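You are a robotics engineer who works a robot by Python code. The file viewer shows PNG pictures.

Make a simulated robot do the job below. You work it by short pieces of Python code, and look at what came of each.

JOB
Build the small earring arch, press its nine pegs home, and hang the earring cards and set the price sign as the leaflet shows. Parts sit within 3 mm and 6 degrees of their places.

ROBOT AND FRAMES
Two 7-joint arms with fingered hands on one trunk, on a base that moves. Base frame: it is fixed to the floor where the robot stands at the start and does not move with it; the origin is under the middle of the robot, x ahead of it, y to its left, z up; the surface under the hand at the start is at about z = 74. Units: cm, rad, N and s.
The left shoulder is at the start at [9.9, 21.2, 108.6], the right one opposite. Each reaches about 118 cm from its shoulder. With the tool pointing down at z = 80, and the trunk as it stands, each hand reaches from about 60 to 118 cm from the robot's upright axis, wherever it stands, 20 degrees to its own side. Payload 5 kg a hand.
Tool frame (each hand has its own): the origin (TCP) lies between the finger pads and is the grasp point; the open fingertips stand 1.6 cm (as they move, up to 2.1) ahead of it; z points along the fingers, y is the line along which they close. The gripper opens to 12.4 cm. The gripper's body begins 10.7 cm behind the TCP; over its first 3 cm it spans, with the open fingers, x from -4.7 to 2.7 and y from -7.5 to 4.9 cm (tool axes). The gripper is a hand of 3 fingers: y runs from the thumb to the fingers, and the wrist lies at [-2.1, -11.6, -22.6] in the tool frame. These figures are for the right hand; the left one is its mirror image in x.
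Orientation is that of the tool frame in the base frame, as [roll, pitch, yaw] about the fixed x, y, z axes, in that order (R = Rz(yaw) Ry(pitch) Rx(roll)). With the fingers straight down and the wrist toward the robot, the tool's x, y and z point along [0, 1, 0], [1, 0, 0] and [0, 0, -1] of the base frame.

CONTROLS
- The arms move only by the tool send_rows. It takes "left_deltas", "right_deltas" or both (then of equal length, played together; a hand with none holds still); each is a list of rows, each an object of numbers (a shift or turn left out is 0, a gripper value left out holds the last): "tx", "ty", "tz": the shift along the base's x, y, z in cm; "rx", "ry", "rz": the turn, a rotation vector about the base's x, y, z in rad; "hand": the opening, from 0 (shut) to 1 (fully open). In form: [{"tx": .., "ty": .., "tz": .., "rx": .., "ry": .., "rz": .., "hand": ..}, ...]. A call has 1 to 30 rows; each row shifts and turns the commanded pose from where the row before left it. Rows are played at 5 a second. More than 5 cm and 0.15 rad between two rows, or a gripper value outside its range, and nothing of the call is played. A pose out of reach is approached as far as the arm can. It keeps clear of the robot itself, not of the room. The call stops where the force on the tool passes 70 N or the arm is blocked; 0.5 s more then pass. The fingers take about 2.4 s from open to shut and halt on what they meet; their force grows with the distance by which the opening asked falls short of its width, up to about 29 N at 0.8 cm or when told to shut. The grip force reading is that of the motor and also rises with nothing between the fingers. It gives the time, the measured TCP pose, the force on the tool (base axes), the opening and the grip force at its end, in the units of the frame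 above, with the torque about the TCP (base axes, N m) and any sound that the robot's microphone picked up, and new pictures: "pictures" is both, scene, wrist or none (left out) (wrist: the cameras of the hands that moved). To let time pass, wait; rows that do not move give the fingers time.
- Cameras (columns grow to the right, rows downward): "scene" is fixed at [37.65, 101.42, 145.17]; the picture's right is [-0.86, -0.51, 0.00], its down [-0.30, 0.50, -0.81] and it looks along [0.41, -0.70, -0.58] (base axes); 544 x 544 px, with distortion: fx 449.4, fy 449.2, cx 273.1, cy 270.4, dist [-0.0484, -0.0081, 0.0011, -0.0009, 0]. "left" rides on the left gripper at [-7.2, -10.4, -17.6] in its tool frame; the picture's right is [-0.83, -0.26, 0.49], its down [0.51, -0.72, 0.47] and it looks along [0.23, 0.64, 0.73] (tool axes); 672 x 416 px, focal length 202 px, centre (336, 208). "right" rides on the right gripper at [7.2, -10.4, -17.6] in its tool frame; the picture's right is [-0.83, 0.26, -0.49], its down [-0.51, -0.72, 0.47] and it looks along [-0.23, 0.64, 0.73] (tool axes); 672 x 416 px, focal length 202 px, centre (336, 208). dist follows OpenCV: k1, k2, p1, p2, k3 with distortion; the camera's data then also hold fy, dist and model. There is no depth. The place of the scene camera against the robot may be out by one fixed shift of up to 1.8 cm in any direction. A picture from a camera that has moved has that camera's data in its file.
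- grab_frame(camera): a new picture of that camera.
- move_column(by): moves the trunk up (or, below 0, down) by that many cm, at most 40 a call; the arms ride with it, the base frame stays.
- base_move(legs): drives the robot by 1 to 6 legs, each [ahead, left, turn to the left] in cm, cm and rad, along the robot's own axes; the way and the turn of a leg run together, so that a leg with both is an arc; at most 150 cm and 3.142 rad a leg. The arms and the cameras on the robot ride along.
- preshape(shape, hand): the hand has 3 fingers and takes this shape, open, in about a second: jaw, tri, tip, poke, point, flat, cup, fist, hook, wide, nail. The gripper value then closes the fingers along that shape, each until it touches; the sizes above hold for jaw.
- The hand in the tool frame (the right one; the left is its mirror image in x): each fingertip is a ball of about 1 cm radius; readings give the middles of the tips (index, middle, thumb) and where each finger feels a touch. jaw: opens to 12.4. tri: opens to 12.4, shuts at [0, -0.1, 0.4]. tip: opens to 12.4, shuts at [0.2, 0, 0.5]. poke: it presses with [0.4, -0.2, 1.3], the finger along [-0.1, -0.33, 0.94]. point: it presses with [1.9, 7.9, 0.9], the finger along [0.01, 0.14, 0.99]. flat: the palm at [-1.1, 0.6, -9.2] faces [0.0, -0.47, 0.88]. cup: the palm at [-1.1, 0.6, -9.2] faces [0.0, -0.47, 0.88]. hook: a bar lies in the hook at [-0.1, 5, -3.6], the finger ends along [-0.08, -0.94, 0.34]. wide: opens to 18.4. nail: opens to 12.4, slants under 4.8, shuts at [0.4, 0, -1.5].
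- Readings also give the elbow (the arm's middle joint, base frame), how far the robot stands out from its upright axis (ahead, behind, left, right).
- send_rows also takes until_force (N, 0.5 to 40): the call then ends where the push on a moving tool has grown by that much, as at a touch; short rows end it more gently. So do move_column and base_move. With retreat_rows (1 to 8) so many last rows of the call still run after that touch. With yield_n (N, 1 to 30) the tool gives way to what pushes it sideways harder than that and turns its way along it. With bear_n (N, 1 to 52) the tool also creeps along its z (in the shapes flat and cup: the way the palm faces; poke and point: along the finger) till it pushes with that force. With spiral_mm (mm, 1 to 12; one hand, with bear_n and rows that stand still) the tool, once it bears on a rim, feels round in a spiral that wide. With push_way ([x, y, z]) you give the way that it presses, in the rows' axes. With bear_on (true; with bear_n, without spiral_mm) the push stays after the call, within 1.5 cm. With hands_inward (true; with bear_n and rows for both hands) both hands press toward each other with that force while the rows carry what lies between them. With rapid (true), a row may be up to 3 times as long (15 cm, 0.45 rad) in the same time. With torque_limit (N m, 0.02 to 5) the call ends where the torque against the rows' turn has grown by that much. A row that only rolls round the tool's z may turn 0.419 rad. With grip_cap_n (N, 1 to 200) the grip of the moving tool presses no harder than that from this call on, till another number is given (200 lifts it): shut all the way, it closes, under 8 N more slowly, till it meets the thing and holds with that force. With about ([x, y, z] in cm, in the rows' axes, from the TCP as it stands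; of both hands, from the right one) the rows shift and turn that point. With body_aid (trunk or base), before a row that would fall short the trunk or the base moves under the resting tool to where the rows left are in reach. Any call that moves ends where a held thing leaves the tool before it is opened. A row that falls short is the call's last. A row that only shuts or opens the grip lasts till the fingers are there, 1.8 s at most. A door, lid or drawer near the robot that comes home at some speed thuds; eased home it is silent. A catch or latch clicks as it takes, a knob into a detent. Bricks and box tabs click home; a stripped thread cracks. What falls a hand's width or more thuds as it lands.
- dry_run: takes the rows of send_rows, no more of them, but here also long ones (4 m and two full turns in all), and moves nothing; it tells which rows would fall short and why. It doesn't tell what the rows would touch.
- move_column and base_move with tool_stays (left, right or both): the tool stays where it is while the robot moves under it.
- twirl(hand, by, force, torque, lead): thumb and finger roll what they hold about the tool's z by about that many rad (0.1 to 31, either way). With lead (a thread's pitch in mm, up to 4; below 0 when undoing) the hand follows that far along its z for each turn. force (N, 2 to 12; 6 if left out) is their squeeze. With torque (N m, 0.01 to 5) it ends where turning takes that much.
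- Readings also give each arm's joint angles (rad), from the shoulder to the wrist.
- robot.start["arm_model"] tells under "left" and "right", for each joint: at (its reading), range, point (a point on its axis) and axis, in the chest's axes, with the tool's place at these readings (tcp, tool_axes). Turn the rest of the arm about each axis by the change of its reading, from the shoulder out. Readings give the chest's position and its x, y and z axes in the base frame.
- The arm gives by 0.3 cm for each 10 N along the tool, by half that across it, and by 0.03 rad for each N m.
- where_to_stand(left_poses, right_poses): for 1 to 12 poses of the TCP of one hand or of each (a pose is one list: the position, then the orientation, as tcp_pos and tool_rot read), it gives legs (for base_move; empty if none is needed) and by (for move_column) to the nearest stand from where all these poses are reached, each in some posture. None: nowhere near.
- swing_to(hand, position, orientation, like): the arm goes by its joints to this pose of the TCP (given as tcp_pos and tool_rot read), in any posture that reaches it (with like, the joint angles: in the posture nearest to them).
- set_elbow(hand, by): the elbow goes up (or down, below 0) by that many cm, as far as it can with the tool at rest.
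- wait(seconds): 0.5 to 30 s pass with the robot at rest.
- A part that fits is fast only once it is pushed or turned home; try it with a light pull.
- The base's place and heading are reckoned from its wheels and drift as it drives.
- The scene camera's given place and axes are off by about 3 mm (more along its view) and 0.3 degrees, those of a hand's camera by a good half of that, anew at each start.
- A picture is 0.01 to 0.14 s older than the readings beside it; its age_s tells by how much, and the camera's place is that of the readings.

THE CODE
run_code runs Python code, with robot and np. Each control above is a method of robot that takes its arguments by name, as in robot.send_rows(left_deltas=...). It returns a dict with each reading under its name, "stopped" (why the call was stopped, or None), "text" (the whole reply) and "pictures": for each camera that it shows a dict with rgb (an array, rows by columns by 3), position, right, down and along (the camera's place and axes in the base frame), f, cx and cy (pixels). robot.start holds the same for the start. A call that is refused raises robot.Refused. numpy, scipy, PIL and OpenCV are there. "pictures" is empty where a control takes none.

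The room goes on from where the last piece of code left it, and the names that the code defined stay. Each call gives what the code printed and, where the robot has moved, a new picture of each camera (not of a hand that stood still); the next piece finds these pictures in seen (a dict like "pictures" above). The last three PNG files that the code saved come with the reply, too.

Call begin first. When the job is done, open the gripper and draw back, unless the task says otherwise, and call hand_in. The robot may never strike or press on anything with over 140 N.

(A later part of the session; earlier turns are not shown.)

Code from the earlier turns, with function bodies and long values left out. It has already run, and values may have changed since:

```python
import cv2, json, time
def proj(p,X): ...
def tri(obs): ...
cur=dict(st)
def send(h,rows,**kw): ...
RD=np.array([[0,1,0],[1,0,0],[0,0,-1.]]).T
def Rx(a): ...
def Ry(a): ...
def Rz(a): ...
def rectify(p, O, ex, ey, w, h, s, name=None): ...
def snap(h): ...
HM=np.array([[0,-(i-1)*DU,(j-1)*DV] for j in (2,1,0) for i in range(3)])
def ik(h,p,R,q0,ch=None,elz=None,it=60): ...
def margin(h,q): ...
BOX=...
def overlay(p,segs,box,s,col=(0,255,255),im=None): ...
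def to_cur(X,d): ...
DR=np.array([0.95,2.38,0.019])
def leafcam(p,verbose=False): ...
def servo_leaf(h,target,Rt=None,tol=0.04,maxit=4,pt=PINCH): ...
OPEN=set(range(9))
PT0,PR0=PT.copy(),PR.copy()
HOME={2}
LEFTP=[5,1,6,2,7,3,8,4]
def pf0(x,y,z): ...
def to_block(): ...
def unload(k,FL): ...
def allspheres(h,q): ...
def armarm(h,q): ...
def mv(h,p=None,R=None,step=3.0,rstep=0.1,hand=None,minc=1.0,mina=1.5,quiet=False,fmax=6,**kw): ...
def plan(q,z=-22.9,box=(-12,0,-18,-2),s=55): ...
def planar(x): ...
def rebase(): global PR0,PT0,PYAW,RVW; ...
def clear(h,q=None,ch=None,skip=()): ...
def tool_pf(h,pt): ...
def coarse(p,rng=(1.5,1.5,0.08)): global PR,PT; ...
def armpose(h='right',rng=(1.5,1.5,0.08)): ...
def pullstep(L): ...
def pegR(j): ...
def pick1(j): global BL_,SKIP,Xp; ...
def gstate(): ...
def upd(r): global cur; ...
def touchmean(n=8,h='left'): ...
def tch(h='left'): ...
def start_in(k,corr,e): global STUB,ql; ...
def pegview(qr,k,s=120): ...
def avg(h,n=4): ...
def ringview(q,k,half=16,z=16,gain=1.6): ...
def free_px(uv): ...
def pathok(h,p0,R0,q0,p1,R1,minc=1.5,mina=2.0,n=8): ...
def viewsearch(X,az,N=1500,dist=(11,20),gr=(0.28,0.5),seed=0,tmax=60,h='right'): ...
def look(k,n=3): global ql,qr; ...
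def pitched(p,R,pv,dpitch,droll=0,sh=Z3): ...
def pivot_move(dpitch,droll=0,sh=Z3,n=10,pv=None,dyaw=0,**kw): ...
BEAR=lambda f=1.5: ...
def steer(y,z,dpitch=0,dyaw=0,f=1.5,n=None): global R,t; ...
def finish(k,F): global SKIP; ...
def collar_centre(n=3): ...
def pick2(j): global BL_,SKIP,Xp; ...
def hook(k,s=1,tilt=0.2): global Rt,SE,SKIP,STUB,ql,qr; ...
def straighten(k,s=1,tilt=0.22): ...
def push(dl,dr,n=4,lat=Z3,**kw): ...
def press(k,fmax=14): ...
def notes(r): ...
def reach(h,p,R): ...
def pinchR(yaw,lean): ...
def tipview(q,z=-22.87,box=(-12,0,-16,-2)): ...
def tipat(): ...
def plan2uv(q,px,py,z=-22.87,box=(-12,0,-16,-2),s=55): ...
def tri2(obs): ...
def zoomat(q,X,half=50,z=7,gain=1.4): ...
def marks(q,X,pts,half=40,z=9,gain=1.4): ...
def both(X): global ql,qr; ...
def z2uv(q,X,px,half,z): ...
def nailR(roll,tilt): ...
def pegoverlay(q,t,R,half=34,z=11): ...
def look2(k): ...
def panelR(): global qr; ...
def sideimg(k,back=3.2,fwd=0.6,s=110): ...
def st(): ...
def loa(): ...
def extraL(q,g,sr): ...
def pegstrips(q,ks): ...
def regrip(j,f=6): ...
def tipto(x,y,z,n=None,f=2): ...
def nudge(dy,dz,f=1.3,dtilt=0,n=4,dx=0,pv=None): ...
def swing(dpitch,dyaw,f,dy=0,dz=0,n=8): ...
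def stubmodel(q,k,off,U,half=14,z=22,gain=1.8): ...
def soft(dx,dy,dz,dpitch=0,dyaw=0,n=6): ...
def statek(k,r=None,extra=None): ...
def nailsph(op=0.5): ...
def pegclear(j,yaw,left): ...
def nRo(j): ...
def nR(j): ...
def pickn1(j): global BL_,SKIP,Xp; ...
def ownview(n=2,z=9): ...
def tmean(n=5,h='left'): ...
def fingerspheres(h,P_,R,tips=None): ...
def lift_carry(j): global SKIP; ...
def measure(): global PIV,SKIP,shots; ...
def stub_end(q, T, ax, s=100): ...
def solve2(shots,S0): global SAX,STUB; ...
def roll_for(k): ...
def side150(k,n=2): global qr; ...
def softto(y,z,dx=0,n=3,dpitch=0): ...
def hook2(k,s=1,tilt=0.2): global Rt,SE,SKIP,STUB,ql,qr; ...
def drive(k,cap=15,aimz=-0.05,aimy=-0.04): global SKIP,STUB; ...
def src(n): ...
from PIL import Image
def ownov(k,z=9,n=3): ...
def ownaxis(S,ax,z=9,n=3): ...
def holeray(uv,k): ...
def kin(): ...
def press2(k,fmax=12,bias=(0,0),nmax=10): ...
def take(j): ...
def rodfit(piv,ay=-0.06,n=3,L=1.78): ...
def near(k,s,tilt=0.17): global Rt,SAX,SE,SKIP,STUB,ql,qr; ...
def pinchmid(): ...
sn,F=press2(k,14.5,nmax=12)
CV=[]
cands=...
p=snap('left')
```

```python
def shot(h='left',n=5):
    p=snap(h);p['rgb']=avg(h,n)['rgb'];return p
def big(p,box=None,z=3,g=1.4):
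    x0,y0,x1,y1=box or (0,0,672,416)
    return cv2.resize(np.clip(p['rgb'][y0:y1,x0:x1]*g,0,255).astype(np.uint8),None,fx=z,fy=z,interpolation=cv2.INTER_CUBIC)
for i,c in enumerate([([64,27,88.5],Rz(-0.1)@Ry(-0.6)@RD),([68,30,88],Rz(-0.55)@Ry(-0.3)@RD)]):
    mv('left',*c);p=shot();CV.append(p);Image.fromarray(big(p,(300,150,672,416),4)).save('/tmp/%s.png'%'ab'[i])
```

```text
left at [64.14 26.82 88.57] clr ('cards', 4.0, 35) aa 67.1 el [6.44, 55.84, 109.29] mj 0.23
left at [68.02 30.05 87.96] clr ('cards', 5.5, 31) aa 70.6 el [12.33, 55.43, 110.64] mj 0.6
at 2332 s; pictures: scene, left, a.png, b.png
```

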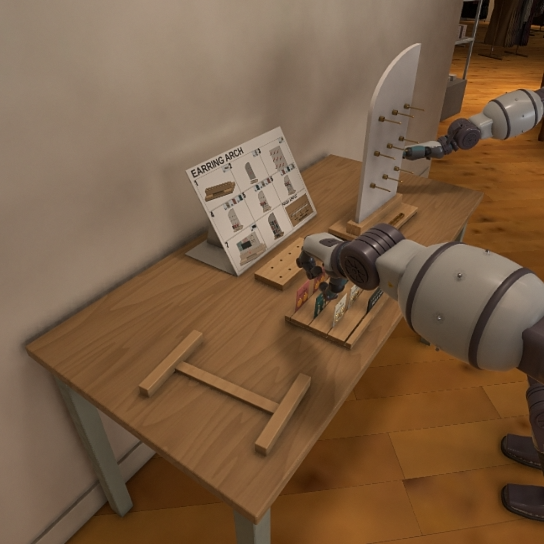

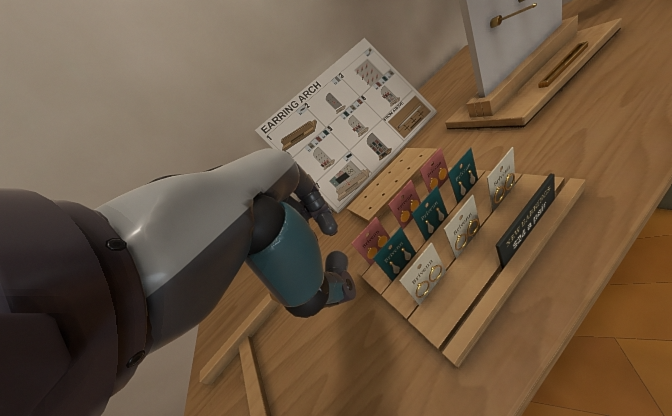

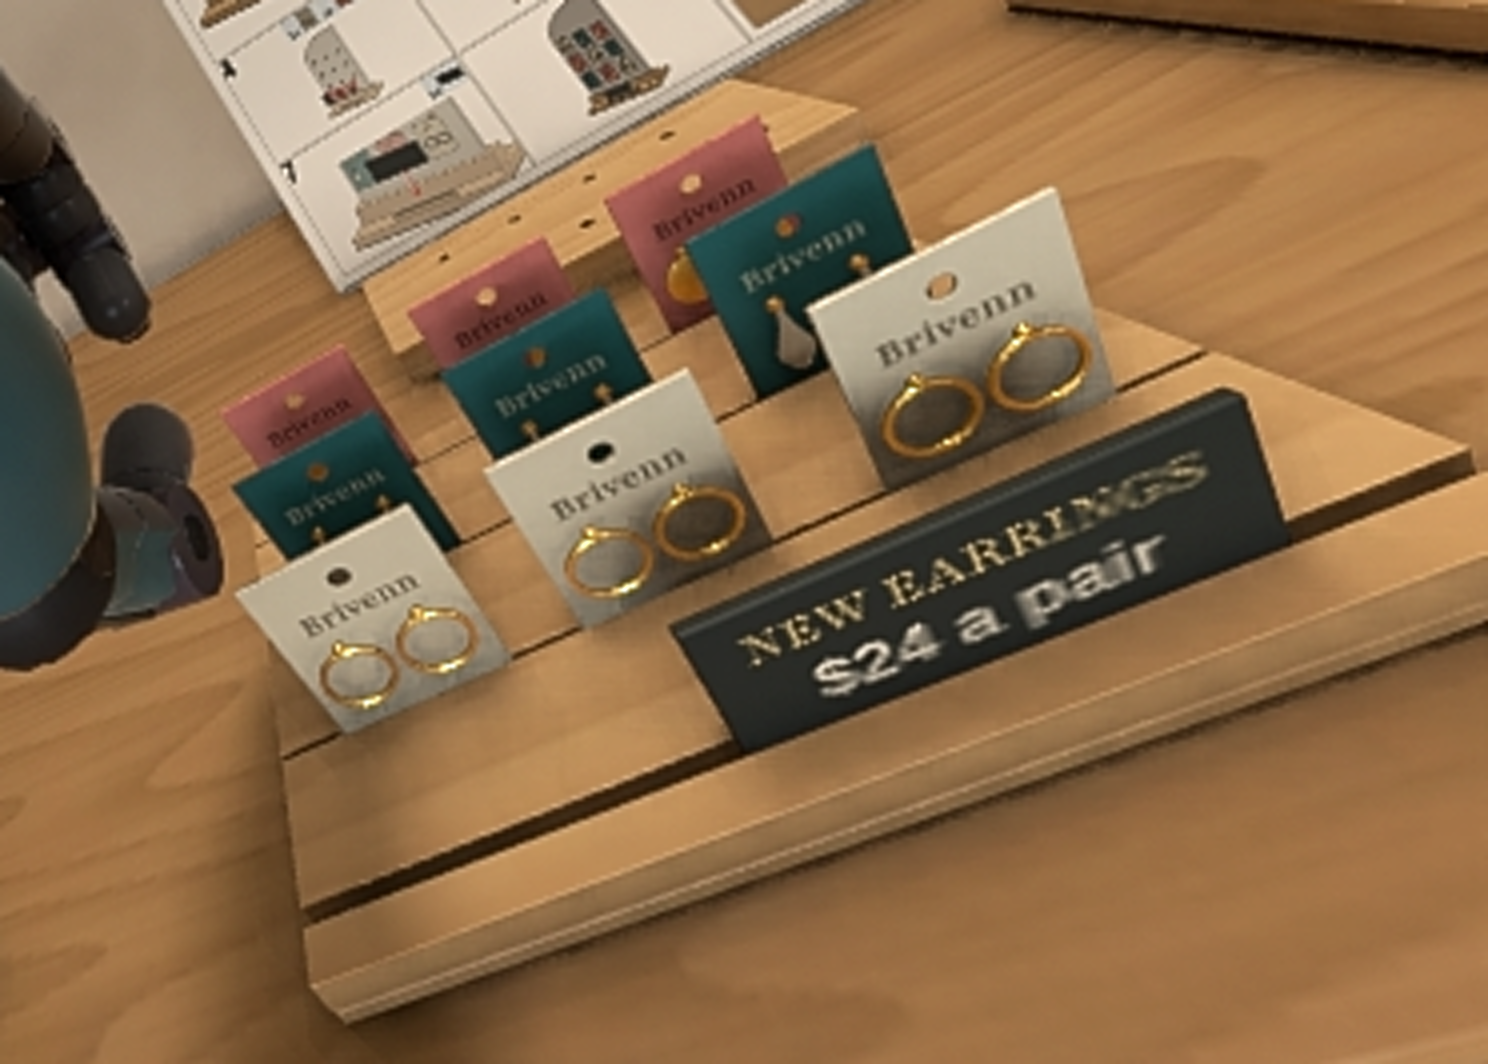

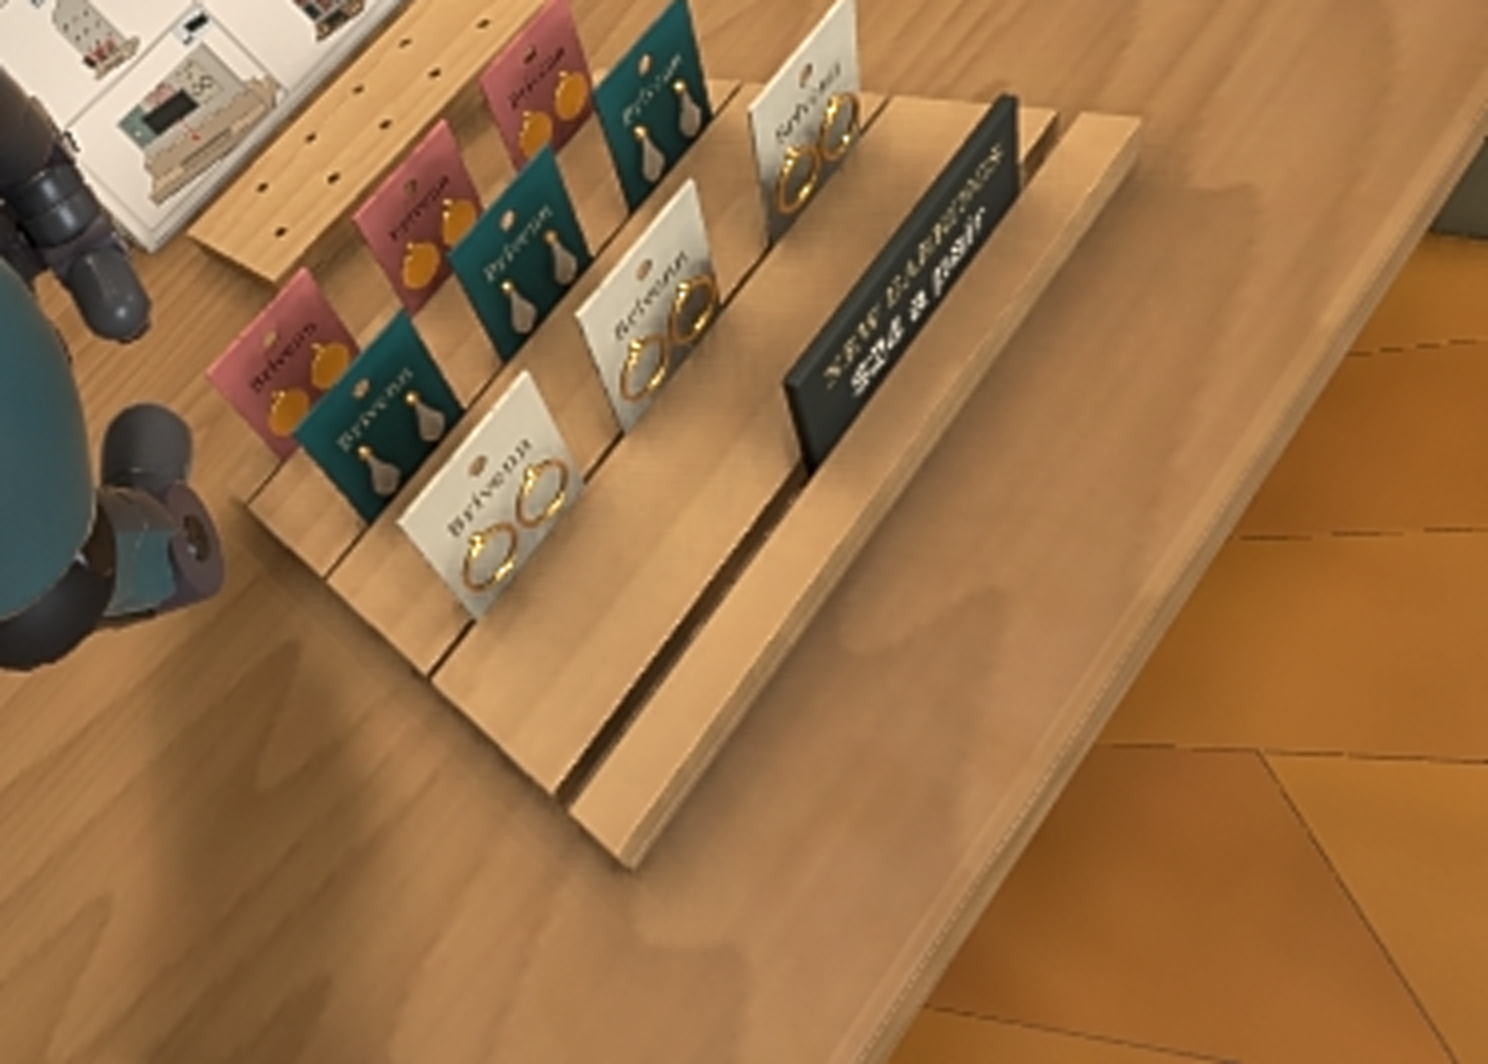

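```python
Q=[leafcam(p,True) for p in CV]
U=lambda X,Y:(300+(X+.5)/4-.5,150+(Y+.5)/4-.5)
pts={'W0TL':((236,592),(397,521)),'W0TR':((411,504),(526,371)),'W0H':((340,576),(479,465)),'W0BL':((345,735),(474,620)),'W0BR':((511,660),(584,484)),
'W1TL':((484,468),(576,314)),'W1TR':((687,369),(693,178)),'W1H':((600,452),(645,268)),'W2TL':((805,306),(749,105)),'W2H':((941,286),(807,73)),
'G0TL':((233,486),(292,434)),'G0TR':((376,412),(405,310)),'G0H':((318,471),(362,389)),'G1TL':((441,373),(449,258)),'G1TR':((606,287),(552,146)),'G1H':((535,357),(508,220)),'G2TL':((684,241),(593,93)),'G2H':((789,226),(644,63)),
'R0TL':((221,411),(206,372)),'R0TR':((340,344),(305,265)),'R0H':((295,401),(268,335)),'R1TL':((407,310),(353,219)),'R1TR':((544,237),(444,118)),'R1H':((487,296),(410,188)),'R2TL':((604,200),(481,74)),'R2H':((690,184),(530,54)),
'STL':((680,640),(797,392)),'STR':((1243,398),(1017,100)),'rackFL':((311,987),(631,868)),'rackFL2':((304,925),(568,803))}
P3={}
for n_,(a,b) in pts.items():
    X,e=tri([(Q[1],*U(*a)),(Q[2],*U(*b))]);P3[n_]=X;print(n_,X.round(2),e.round(2))
```

```text
leaf n 85 med 0.03 [0.025 0.065 0.085] [ 0.494 -0.52  -1.837]
leaf n 89 med 0.02 [-0.068  0.102 -0.056] [-1.179 -2.109  1.229]
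leaf n 64 med 0.03 [-0.039  0.189 -0.018] [-0.642 -1.309  0.058]
W0TL [64.14 30.3  82.11] [0.02 0.02]
W0TR [63.77 24.8  82.12] [0.02 0.02]
W0H [63.84 27.55 81.15] [0.01 0.01]
W0BL [64.3  30.38 75.72] [0.04 0.04]
W0BR [63.84 24.89 75.92] [0.03 0.03]
W1TL [63.5  22.67 82.23] [0.01 0.01]
W1TR [63.02 17.29 82.32] [0.01 0.01]
W1H [63.23 19.99 81.24] [0.02 0.02]
W2TL [62.87 14.34 82.42] [0.03 0.03]
W2H [62.69 11.62 81.26] [0.02 0.02]
G0TL [68.88 29.82 82.07] [0.02 0.02]
G0TR [68.38 24.39 82.13] [0. 0.]
G0H [68.65 27.11 81.1 ] [0.02 0.02]
G1TL [68.29 22.03 82.2 ] [0.04 0.04]
G1TR [67.87 16.59 82.18] [0.06 0.06]
G1H [68.21 19.3  81.12] [0. 0.]
G2TL [67.8  14.07 82.28] [0.04 0.04]
G2H [67.76 11.3  81.09] [0.05 0.05]
R0TL [73.7  29.66 82.22] [0.01 0.01]
R0TR [73.13 24.28 82.4 ] [0.04 0.04]
R0H [73.66 26.96 81.03] [0.07 0.07]
R1TL [73.11 21.54 82.14] [0.03 0.03]
R1TR [72.67 16.09 82.2 ] [0.09 0.09]
R1H [72.87 18.83 81.12] [0.01 0.01]
R2TL [72.4  13.81 82.42] [0.12 0.12]
R2H [72.36 11.13 81.22] [0.04 0.04]
STL [59.2  21.32 79.49] [0.04 0.04]
STR [58.5  10.51 79.63] [0.03 0.03]
rackFL [58.24 32.84 76.09] [0.15 0.15]
rackFL2 [59.83 32.74 75.9 ] [0.03 0.03]
at 2332 s; pictures: none, as the robot has not moved
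```

```python
ey_=(P3['W0TR']-P3['W0TL']);ey_[2]=0;ey_/=np.linalg.norm(ey_);print(ey_,np.arctan2(ey_[0],-ey_[1]))
ims=[rectify(Q[1],P3[n_+'H']-ey_*3.5+[0,0,1.6],ey_,[0,0,-1],7,7.6,60) for n_ in ('W0','W1','W2')]
Image.fromarray(np.clip(np.hstack(ims)*1.4,0,255).astype(np.uint8)).save('/tmp/a.png')
mv('left',[70,22,96],Rz(-0.08)@RD)
r=upd(robot.preshape(shape='tip',hand='left'));print(cur['left_fingertips'],cur['left_opening'])
for o_ in (0.2,0.12,0.06,0):
    r=send('left',[dict(hand=o_),{},{}],grip_cap_n=5);print(o_,cur['left_fingertips'],cur['left_opening'],cur['left_grip_force'],tch())
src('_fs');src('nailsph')
Image.fromarray(big(shot(),(250,150,450,330),5)).save('/tmp/b.png')
```

```text
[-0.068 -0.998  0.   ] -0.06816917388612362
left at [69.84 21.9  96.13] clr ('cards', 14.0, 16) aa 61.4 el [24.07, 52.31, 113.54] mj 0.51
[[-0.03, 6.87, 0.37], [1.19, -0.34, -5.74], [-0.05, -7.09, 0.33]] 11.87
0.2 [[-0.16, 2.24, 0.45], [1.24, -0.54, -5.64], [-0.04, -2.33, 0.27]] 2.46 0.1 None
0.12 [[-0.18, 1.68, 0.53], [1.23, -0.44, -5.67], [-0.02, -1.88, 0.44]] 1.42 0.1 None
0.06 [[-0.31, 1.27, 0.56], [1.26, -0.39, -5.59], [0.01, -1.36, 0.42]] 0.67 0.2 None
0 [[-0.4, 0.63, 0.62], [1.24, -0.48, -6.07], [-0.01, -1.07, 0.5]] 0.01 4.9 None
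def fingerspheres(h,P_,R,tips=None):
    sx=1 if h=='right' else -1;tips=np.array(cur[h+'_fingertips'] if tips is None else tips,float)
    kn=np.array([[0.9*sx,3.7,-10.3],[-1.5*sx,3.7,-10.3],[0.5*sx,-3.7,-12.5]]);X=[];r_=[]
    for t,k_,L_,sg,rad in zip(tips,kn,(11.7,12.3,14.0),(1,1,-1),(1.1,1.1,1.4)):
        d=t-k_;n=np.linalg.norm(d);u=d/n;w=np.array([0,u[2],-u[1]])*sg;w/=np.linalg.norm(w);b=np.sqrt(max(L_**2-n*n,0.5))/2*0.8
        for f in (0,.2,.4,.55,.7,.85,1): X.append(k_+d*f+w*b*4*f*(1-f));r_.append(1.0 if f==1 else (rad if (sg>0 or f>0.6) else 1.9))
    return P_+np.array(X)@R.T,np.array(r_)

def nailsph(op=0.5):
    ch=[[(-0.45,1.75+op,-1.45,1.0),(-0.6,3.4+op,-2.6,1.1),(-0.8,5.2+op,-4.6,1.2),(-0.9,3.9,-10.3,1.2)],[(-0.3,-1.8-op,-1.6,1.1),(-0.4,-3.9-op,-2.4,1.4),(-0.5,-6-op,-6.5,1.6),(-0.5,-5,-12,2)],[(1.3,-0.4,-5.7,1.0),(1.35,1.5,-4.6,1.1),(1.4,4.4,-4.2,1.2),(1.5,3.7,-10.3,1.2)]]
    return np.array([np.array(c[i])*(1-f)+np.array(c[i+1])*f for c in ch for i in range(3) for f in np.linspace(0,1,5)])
at 2344 s; pictures: scene, left, a.png, b.png
```

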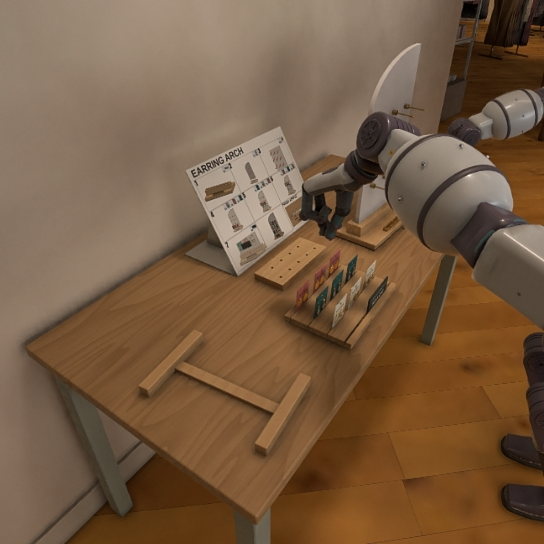

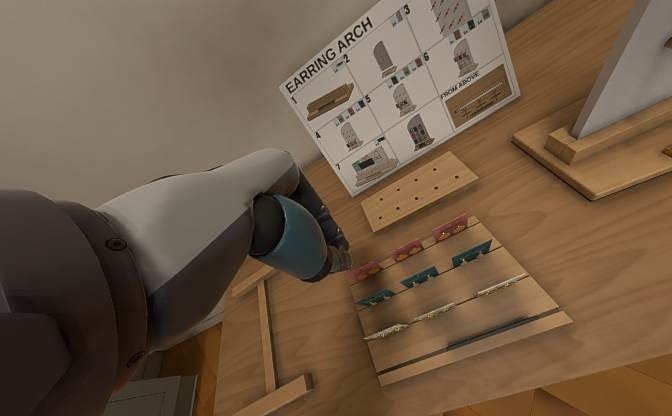

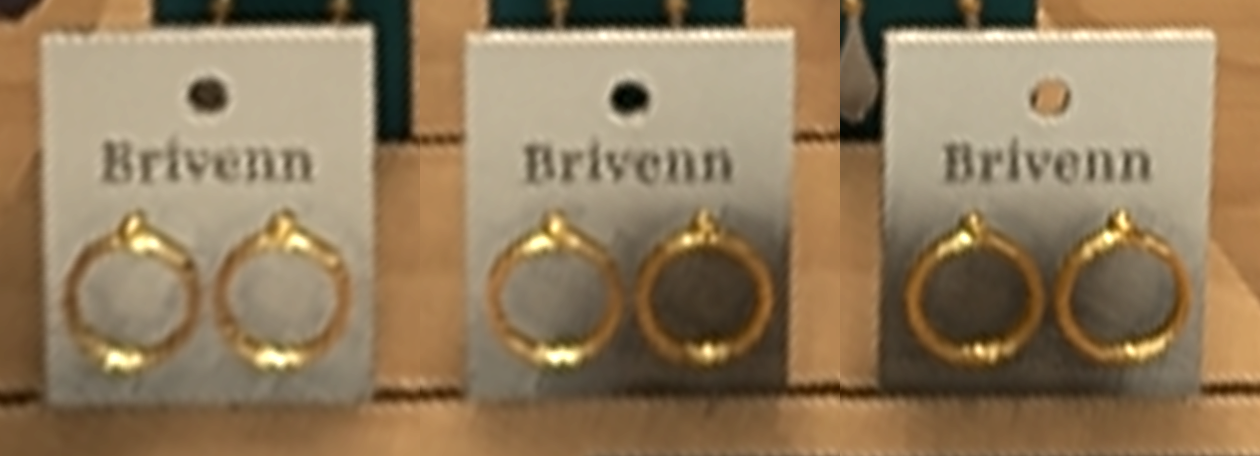

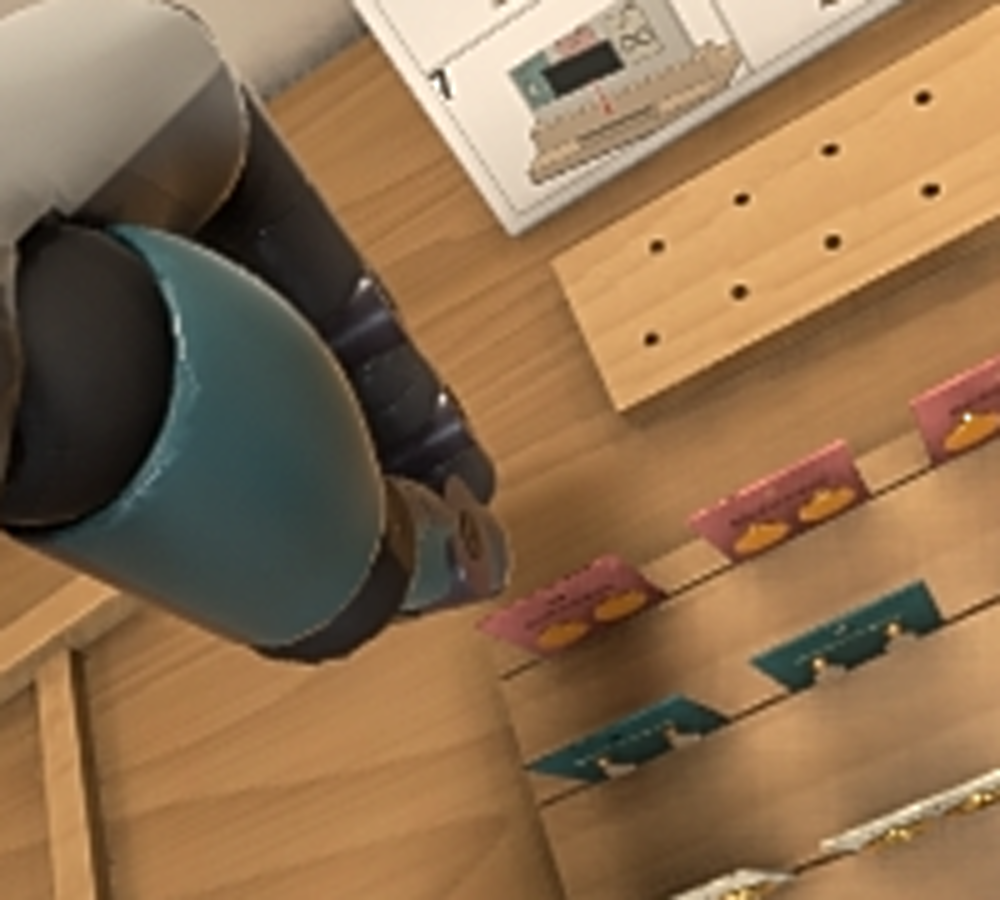

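```python
def unit(v): v=np.array(v,float);return v/np.linalg.norm(v)
NT=unit([-0.36,1.8,0.11]);PIN=np.array([-0.19,-0.17,0.55])
def cardframe(n,phi):
    u=unit(np.array([0,0,-1.])+n*n[2]);l=np.cross(u,n);C=np.stack([n,l,u],1)
    return C@Rx(phi)      # hand's up leans to the card's left by phi
PHI=0.08;OFF=1.85
CTf=cardframe(NT,PHI);print(CTf.round(2),(CTf.T@np.array([0,0,-1.])).round(2))
HT=PIN-CTf[:,1]*OFF;print('hole in tool',HT)
def thR(tau,C=None): return Ry(-tau)@(CTf if C is None else C).T
SKIP={'panel'}|{'peg%d'%i for i in range(9)}
for tau in (0.3,0.42):
  for kk in (6,7,8,3,4,5,0,1,2):
    Rt=thR(tau);o=[]
    for x in (-9,-3.4):
        p_=pf0(*(HM[kk]+[x,0,0]-Rt@HT));q,e,pts_=ik('left',p_,PR0@Rt,np.array(cur['left_joint angles']),it=80);m=margin('left',q)
        o.append((round(float(e),3),m.min().round(2),int(m.argmin()),clear('left',q),pts_[3].round(0).tolist()))
    print(tau,kk,o)
SKIP=set()
```

```text
[[-0.2   0.98 -0.09]
 [ 0.98  0.2   0.04]
 [ 0.06 -0.08 -1.  ]] [-0.06  0.08  1.  ]
hole in tool [-1.997 -0.54   0.698]
0.3 6 [(0.0, np.float64(0.21), 3, ('peg3', 5.4, 15), [45.0, 35.0, 106.0]), (0.0, np.float64(0.34), 3, ('peg3', 1.0, 15), [46.0, 33.0, 107.0])]
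0.3 7 [(0.0, np.float64(0.27), 3, ('peg3', 5.4, 15), [50.0, 27.0, 107.0]), (0.0, np.float64(0.4), 3, ('peg3', 1.0, 15), [50.0, 26.0, 107.0])]
0.3 8 [(0.0, np.float64(0.25), 5, ('peg4', 5.4, 15), [52.0, 18.0, 107.0]), (0.0, np.float64(0.36), 5, ('peg4', 1.0, 15), [52.0, 18.0, 107.0])]
0.3 3 [(0.0, np.float64(0.2), 3, ('peg0', 5.4, 15), [46.0, 35.0, 114.0]), (0.0, np.float64(0.34), 3, ('peg0', 1.0, 15), [47.0, 33.0, 113.0])]
0.3 4 [(0.0, np.float64(0.27), 3, ('peg0', 5.4, 15), [50.0, 26.0, 114.0]), (0.0, np.float64(0.4), 5, ('peg0', 1.0, 15), [50.0, 26.0, 114.0])]
0.3 5 [(0.0, np.float64(0.24), 5, ('peg1', 5.4, 15), [53.0, 18.0, 115.0]), (0.0, np.float64(0.34), 5, ('peg1', 1.0, 15), [53.0, 18.0, 115.0])]
0.3 0 [(0.0, np.float64(0.25), 3, ('panel', 10.2, 15), [45.0, 34.0, 121.0]), (0.0, np.float64(0.38), 3, ('panel', 4.6, 15), [46.0, 33.0, 120.0])]
0.3 1 [(0.0, np.float64(0.3), 5, ('panel', 10.2, 15), [49.0, 26.0, 122.0]), (0.0, np.float64(0.39), 5, ('panel', 4.6, 15), [50.0, 26.0, 121.0])]
0.3 2 [(0.0, np.float64(0.25), 5, ('panel', 10.2, 15), [52.0, 18.0, 123.0]), (0.0, np.float64(0.33), 5, ('panel', 4.6, 15), [52.0, 18.0, 122.0])]
0.42 6 [(0.0, np.float64(0.17), 3, ('peg3', 6.5, 15), [45.0, 35.0, 104.0]), (0.0, np.float64(0.3), 3, ('peg3', 1.7, 15), [45.0, 34.0, 104.0])]
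0.42 7 [(0.0, np.float64(0.24), 3, ('peg3', 6.5, 15), [49.0, 27.0, 104.0]), (0.0, np.float64(0.36), 3, ('peg3', 1.7, 15), [49.0, 26.0, 105.0])]
0.42 8 [(0.0, np.float64(0.22), 5, ('peg4', 6.5, 15), [52.0, 18.0, 105.0]), (0.0, np.float64(0.33), 5, ('peg4', 1.7, 15), [52.0, 18.0, 105.0])]
0.42 3 [(0.0, np.float64(0.15), 3, ('peg0', 6.5, 15), [46.0, 35.0, 112.0]), (0.0, np.float64(0.29), 3, ('peg0', 1.7, 15), [46.0, 34.0, 112.0])]
0.42 4 [(0.0, np.float64(0.22), 3, ('peg0', 6.5, 15), [50.0, 27.0, 113.0]), (0.0, np.float64(0.35), 3, ('peg0', 1.7, 15), [50.0, 26.0, 112.0])]
0.42 5 [(0.0, np.float64(0.2), 5, ('peg1', 6.5, 15), [53.0, 18.0, 113.0]), (0.0, np.float64(0.31), 5, ('peg1', 1.7, 15), [53.0, 18.0, 113.0])]
0.42 0 [(0.0, np.float64(0.19), 3, ('peg0', 10.9, 15), [45.0, 35.0, 119.0]), (0.0, np.float64(0.32), 3, ('panel', 6.0, 15), [46.0, 34.0, 118.0])]
0.42 1 [(0.0, np.float64(0.26), 3, ('peg0', 10.9, 15), [49.0, 27.0, 121.0]), (0.0, np.float64(0.37), 5, ('panel', 6.0, 15), [50.0, 26.0, 120.0])]
0.42 2 [(0.0, np.float64(0.21), 5, ('peg1', 10.9, 15), [52.0, 18.0, 122.0]), (0.0, np.float64(0.31), 5, ('panel', 6.0, 15), [52.0, 18.0, 121.0])]
at 2344 s; pictures: none, as the robot has not moved
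```

```python
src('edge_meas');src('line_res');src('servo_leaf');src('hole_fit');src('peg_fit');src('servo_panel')
CW=2.735;CTOP=1.03;CH=7.4
def cardsegs(H,C,low=4.8):
    P=lambda y,z:H+C@np.array([0,y,z])
    return [(P(CW,CTOP),P(-CW,CTOP)),(P(CW,CTOP),P(CW,-low)),(P(-CW,CTOP),P(-CW,-low))]
def ring(H,C,r=0.35,n=14): return np.array([H+C@np.array([0,r*np.cos(a),r*np.sin(a)]) for a in np.linspace(0,2*np.pi,n,endpoint=False)])
def drawpts(im,q,X,box,s,col=(0,255,255)):
    for u,v in (proj(q,X)-[box[0],box[1]]+.5)*s-.5:
        if abs(u)<1e4 and abs(v)<1e4: cv2.circle(im,(int(round(u*8)),int(round(v*8))),8,col,-1,cv2.LINE_AA,3)
    return im
RY=-0.079;RC={n_:[np.array([P3[n_+'H'][0],P3[n_+'H'][1],81.14]),Rz(RY)] for n_ in [c+str(i) for c in 'WGR' for i in range(3)]}
def showcards(q,box,s,cards,low=4.8):
    im=big(q,box,s)
    for H,C in cards:
        overlay(q,cardsegs(H,C,low),box,s,im=im);drawpts(im,q,ring(H,C),box,s,(255,0,255))
    return im
Image.fromarray(showcards(Q[0],(330,190,570,380),6,RC.values())).save('/tmp/a.png')
Image.fromarray(showcards(Q[1],(340,165,600,345),6,RC.values())).save('/tmp/b.png')
```

```text
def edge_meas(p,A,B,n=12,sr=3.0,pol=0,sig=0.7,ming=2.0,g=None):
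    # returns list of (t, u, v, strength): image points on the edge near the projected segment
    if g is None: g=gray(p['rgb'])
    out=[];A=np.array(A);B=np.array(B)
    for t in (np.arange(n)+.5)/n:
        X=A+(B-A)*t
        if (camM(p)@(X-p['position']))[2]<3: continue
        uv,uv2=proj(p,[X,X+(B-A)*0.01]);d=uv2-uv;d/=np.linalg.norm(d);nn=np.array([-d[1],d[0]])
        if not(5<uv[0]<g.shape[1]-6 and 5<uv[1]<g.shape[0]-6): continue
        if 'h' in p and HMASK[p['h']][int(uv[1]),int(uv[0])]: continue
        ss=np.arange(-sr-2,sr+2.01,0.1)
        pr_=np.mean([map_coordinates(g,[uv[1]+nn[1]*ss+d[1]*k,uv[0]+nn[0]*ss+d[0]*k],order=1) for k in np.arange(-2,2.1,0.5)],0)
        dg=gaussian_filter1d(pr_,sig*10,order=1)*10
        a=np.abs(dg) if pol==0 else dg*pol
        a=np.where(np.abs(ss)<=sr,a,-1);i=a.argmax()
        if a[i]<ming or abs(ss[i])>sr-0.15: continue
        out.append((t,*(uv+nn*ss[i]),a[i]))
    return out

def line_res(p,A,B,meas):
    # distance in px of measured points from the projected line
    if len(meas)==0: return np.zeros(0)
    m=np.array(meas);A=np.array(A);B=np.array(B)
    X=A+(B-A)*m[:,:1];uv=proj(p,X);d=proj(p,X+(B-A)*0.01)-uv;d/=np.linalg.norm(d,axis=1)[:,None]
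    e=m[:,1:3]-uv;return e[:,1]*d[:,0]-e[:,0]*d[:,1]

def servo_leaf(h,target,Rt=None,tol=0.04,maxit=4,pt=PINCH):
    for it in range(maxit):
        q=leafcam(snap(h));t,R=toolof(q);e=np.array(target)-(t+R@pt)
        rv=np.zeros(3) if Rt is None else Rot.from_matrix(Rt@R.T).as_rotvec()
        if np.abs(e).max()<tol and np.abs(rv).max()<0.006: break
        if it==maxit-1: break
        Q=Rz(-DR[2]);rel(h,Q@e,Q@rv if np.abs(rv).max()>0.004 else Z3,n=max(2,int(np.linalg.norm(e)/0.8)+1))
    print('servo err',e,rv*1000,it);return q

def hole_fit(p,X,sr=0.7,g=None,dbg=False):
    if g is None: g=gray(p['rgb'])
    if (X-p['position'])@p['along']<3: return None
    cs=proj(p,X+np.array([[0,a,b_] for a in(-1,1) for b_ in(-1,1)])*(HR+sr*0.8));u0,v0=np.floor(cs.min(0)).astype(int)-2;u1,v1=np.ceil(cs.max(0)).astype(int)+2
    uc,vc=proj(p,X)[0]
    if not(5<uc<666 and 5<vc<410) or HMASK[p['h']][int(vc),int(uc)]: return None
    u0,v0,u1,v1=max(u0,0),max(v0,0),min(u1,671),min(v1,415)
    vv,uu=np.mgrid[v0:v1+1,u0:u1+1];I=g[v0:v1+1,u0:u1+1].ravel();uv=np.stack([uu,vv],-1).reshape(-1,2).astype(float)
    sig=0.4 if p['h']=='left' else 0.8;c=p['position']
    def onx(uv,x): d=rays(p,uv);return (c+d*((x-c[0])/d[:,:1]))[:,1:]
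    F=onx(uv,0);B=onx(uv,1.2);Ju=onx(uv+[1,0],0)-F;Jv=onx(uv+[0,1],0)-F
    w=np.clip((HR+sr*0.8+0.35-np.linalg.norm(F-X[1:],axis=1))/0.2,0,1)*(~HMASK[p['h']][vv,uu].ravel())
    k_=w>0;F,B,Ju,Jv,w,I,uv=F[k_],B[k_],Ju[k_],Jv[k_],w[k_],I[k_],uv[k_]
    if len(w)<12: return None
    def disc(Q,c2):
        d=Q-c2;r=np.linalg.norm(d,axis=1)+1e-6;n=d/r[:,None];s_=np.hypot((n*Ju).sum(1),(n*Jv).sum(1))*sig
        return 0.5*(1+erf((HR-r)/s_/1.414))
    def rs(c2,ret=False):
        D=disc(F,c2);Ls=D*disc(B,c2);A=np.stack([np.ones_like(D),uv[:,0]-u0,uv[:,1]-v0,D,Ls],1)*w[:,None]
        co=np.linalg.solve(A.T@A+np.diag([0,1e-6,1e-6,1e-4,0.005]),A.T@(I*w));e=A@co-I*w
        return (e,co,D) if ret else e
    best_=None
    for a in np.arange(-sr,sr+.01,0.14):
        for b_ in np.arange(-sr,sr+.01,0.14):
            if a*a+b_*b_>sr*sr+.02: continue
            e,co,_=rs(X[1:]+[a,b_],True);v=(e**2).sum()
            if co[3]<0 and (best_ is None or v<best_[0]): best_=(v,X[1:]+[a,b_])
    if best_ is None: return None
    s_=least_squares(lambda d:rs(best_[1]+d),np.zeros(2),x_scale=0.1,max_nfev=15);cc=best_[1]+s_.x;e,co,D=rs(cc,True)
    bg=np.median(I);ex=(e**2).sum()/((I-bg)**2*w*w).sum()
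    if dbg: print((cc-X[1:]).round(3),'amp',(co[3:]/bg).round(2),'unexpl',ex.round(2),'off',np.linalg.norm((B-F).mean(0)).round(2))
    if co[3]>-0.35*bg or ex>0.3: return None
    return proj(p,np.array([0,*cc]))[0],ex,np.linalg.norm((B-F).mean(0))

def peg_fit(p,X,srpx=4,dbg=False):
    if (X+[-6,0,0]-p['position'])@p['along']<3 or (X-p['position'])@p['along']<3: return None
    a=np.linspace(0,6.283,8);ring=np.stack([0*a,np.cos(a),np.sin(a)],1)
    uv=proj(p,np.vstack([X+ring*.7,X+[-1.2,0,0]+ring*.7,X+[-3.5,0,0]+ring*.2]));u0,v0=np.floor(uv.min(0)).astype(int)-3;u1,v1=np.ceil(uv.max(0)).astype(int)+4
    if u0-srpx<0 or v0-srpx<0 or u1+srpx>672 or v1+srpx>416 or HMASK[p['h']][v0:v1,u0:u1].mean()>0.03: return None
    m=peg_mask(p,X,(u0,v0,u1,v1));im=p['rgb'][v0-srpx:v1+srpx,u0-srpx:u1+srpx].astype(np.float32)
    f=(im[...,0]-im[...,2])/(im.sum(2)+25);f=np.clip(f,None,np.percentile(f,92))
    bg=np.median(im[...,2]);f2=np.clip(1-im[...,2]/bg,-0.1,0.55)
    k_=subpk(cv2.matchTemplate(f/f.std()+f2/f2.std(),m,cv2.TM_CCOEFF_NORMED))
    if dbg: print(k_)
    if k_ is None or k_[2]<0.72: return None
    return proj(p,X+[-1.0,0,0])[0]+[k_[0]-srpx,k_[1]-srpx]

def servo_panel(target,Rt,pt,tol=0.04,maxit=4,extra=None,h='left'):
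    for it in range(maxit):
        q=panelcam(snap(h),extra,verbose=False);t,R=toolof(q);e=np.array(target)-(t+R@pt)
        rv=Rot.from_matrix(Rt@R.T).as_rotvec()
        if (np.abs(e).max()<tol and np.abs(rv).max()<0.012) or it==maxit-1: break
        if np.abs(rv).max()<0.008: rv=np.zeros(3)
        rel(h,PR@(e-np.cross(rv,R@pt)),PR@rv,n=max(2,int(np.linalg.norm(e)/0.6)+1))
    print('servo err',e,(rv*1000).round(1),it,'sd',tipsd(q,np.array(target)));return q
at 2344 s; pictures: a.png, b.png
```

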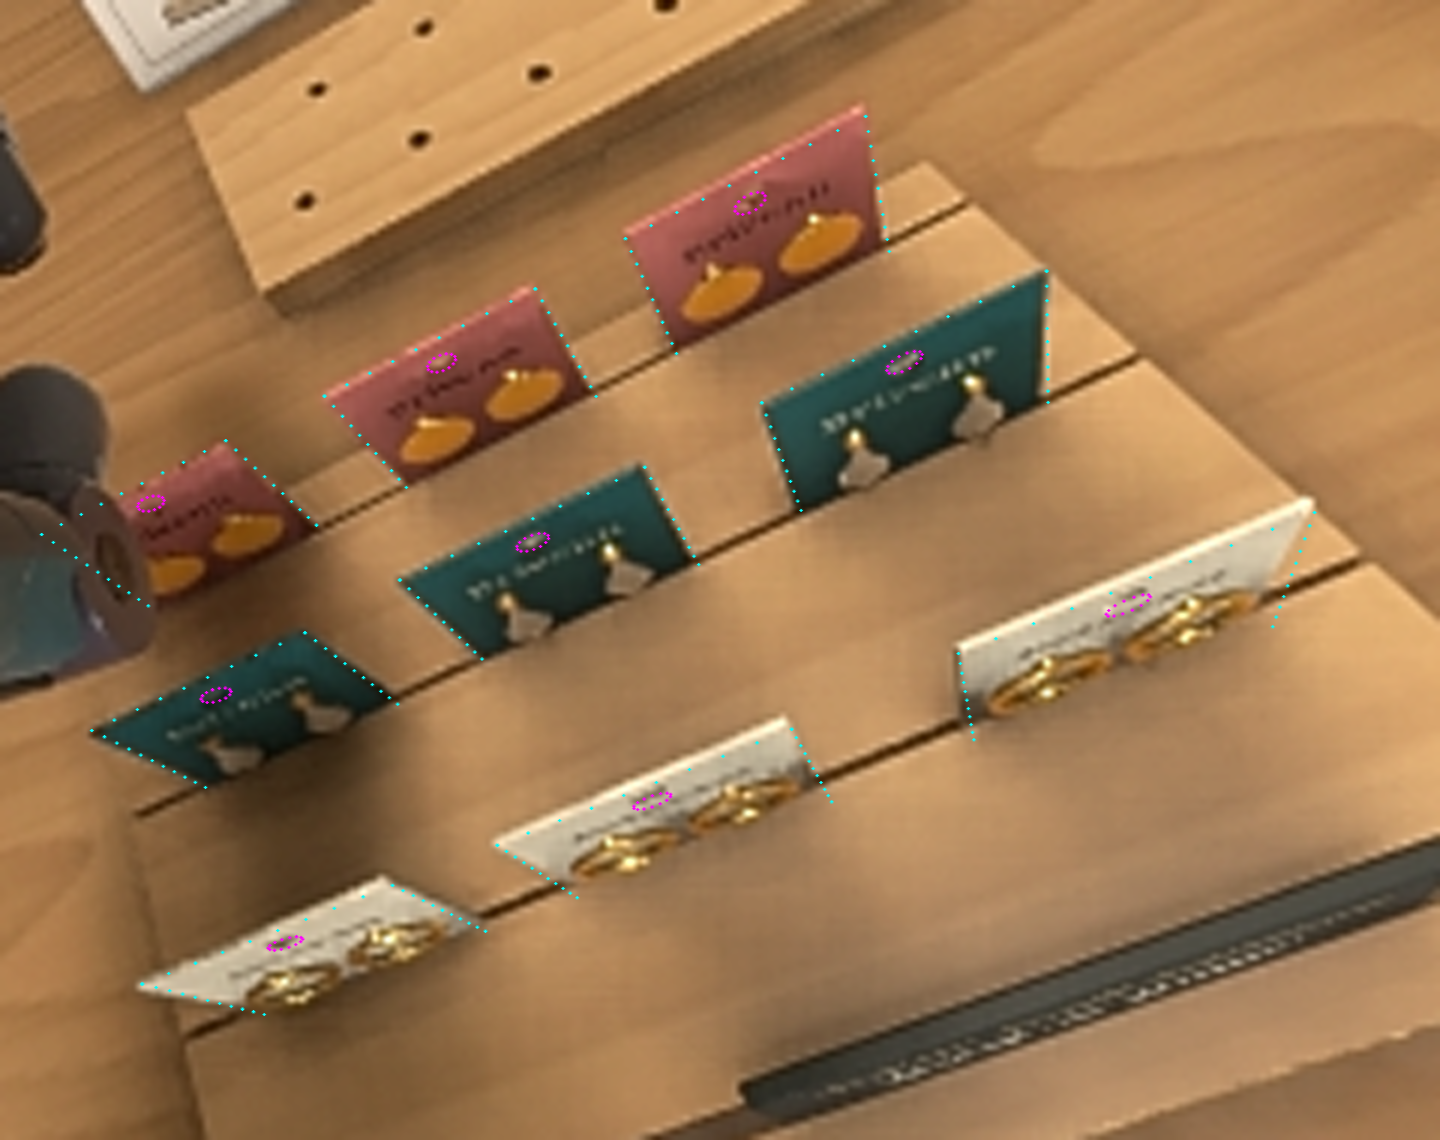

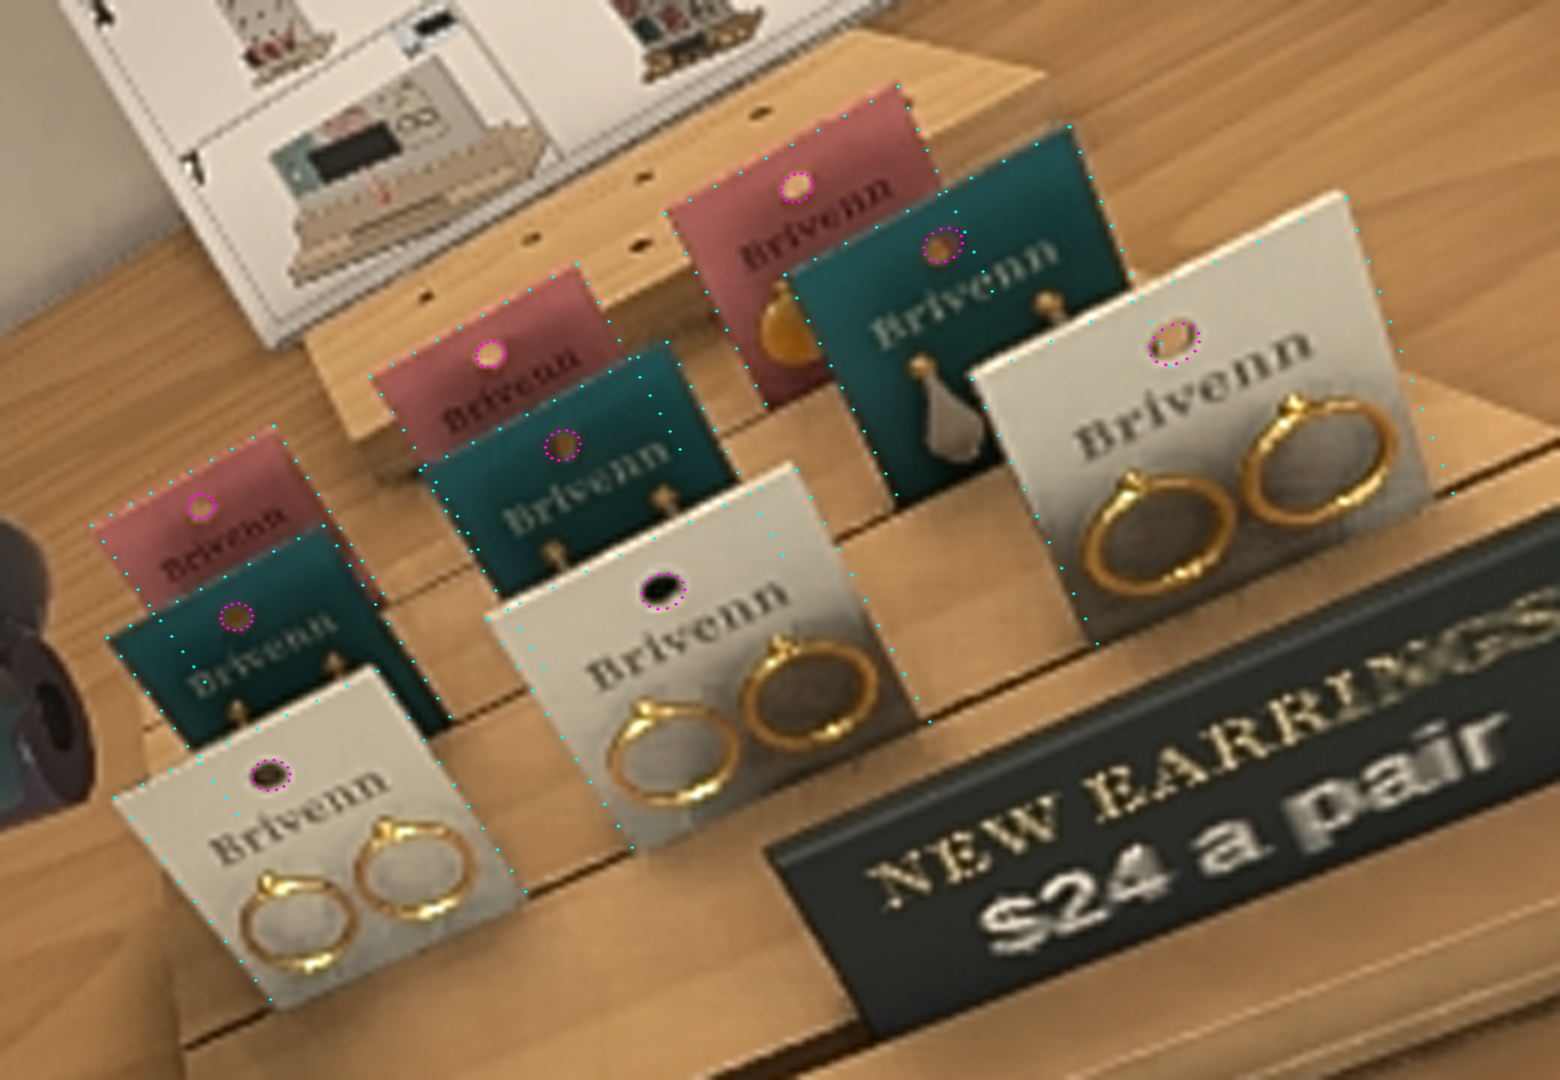

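```python
def pre_card(n_):
    global SKIP,Xg,Rg
    H,C=RC[n_];Xg=H+C@np.array([0.05,OFF,0.0]);Rg=C@Ry(-0.02)@CTf.T
    Rc=Rz(-DR[2])@Rg;Xc=to_cur(Xg,DR);SKIP=set()
    if abs(cur['left_opening']-1.6)>0.4: send('left',[dict(hand=0.135),{}],grip_cap_n=5)
    mv('left',Xc+[0,0,7]-Rc@PIN,Rc,quiet=True);SKIP={'cards'}
    mv('left',Xc+[0,0,3.0]-Rc@PIN,Rc)
    q=servo_leaf('left',Xg+[0,0,2.7],Rg,pt=PIN,tol=0.08,maxit=3);return q
q=pre_card('G2');print(cur['left_fingertips'],cur['left_opening'])
q['rgb']=avg('left',3)['rgb'];im=showcards(q,(300,200,460,320),8,RC.values());drawpts(im,q,np.array([Xg]),(300,200),8,(255,255,0));Image.fromarray(im).save('/tmp/a.png')
```

```text
left at [67.58 11.1  84.79] clr ('pegs', 8.9, 21) aa 48.5 el [28.45, 49.88, 106.9] mj 0.34
servo err [-0.028 -0.003  0.005] [-2.258  4.811 -1.809] 2
[[-0.19, 1.77, 0.58], [1.29, -0.52, -5.66], [-0.01, -1.92, 0.32]] 1.57
at 2353 s; pictures: scene, left, a.png
```

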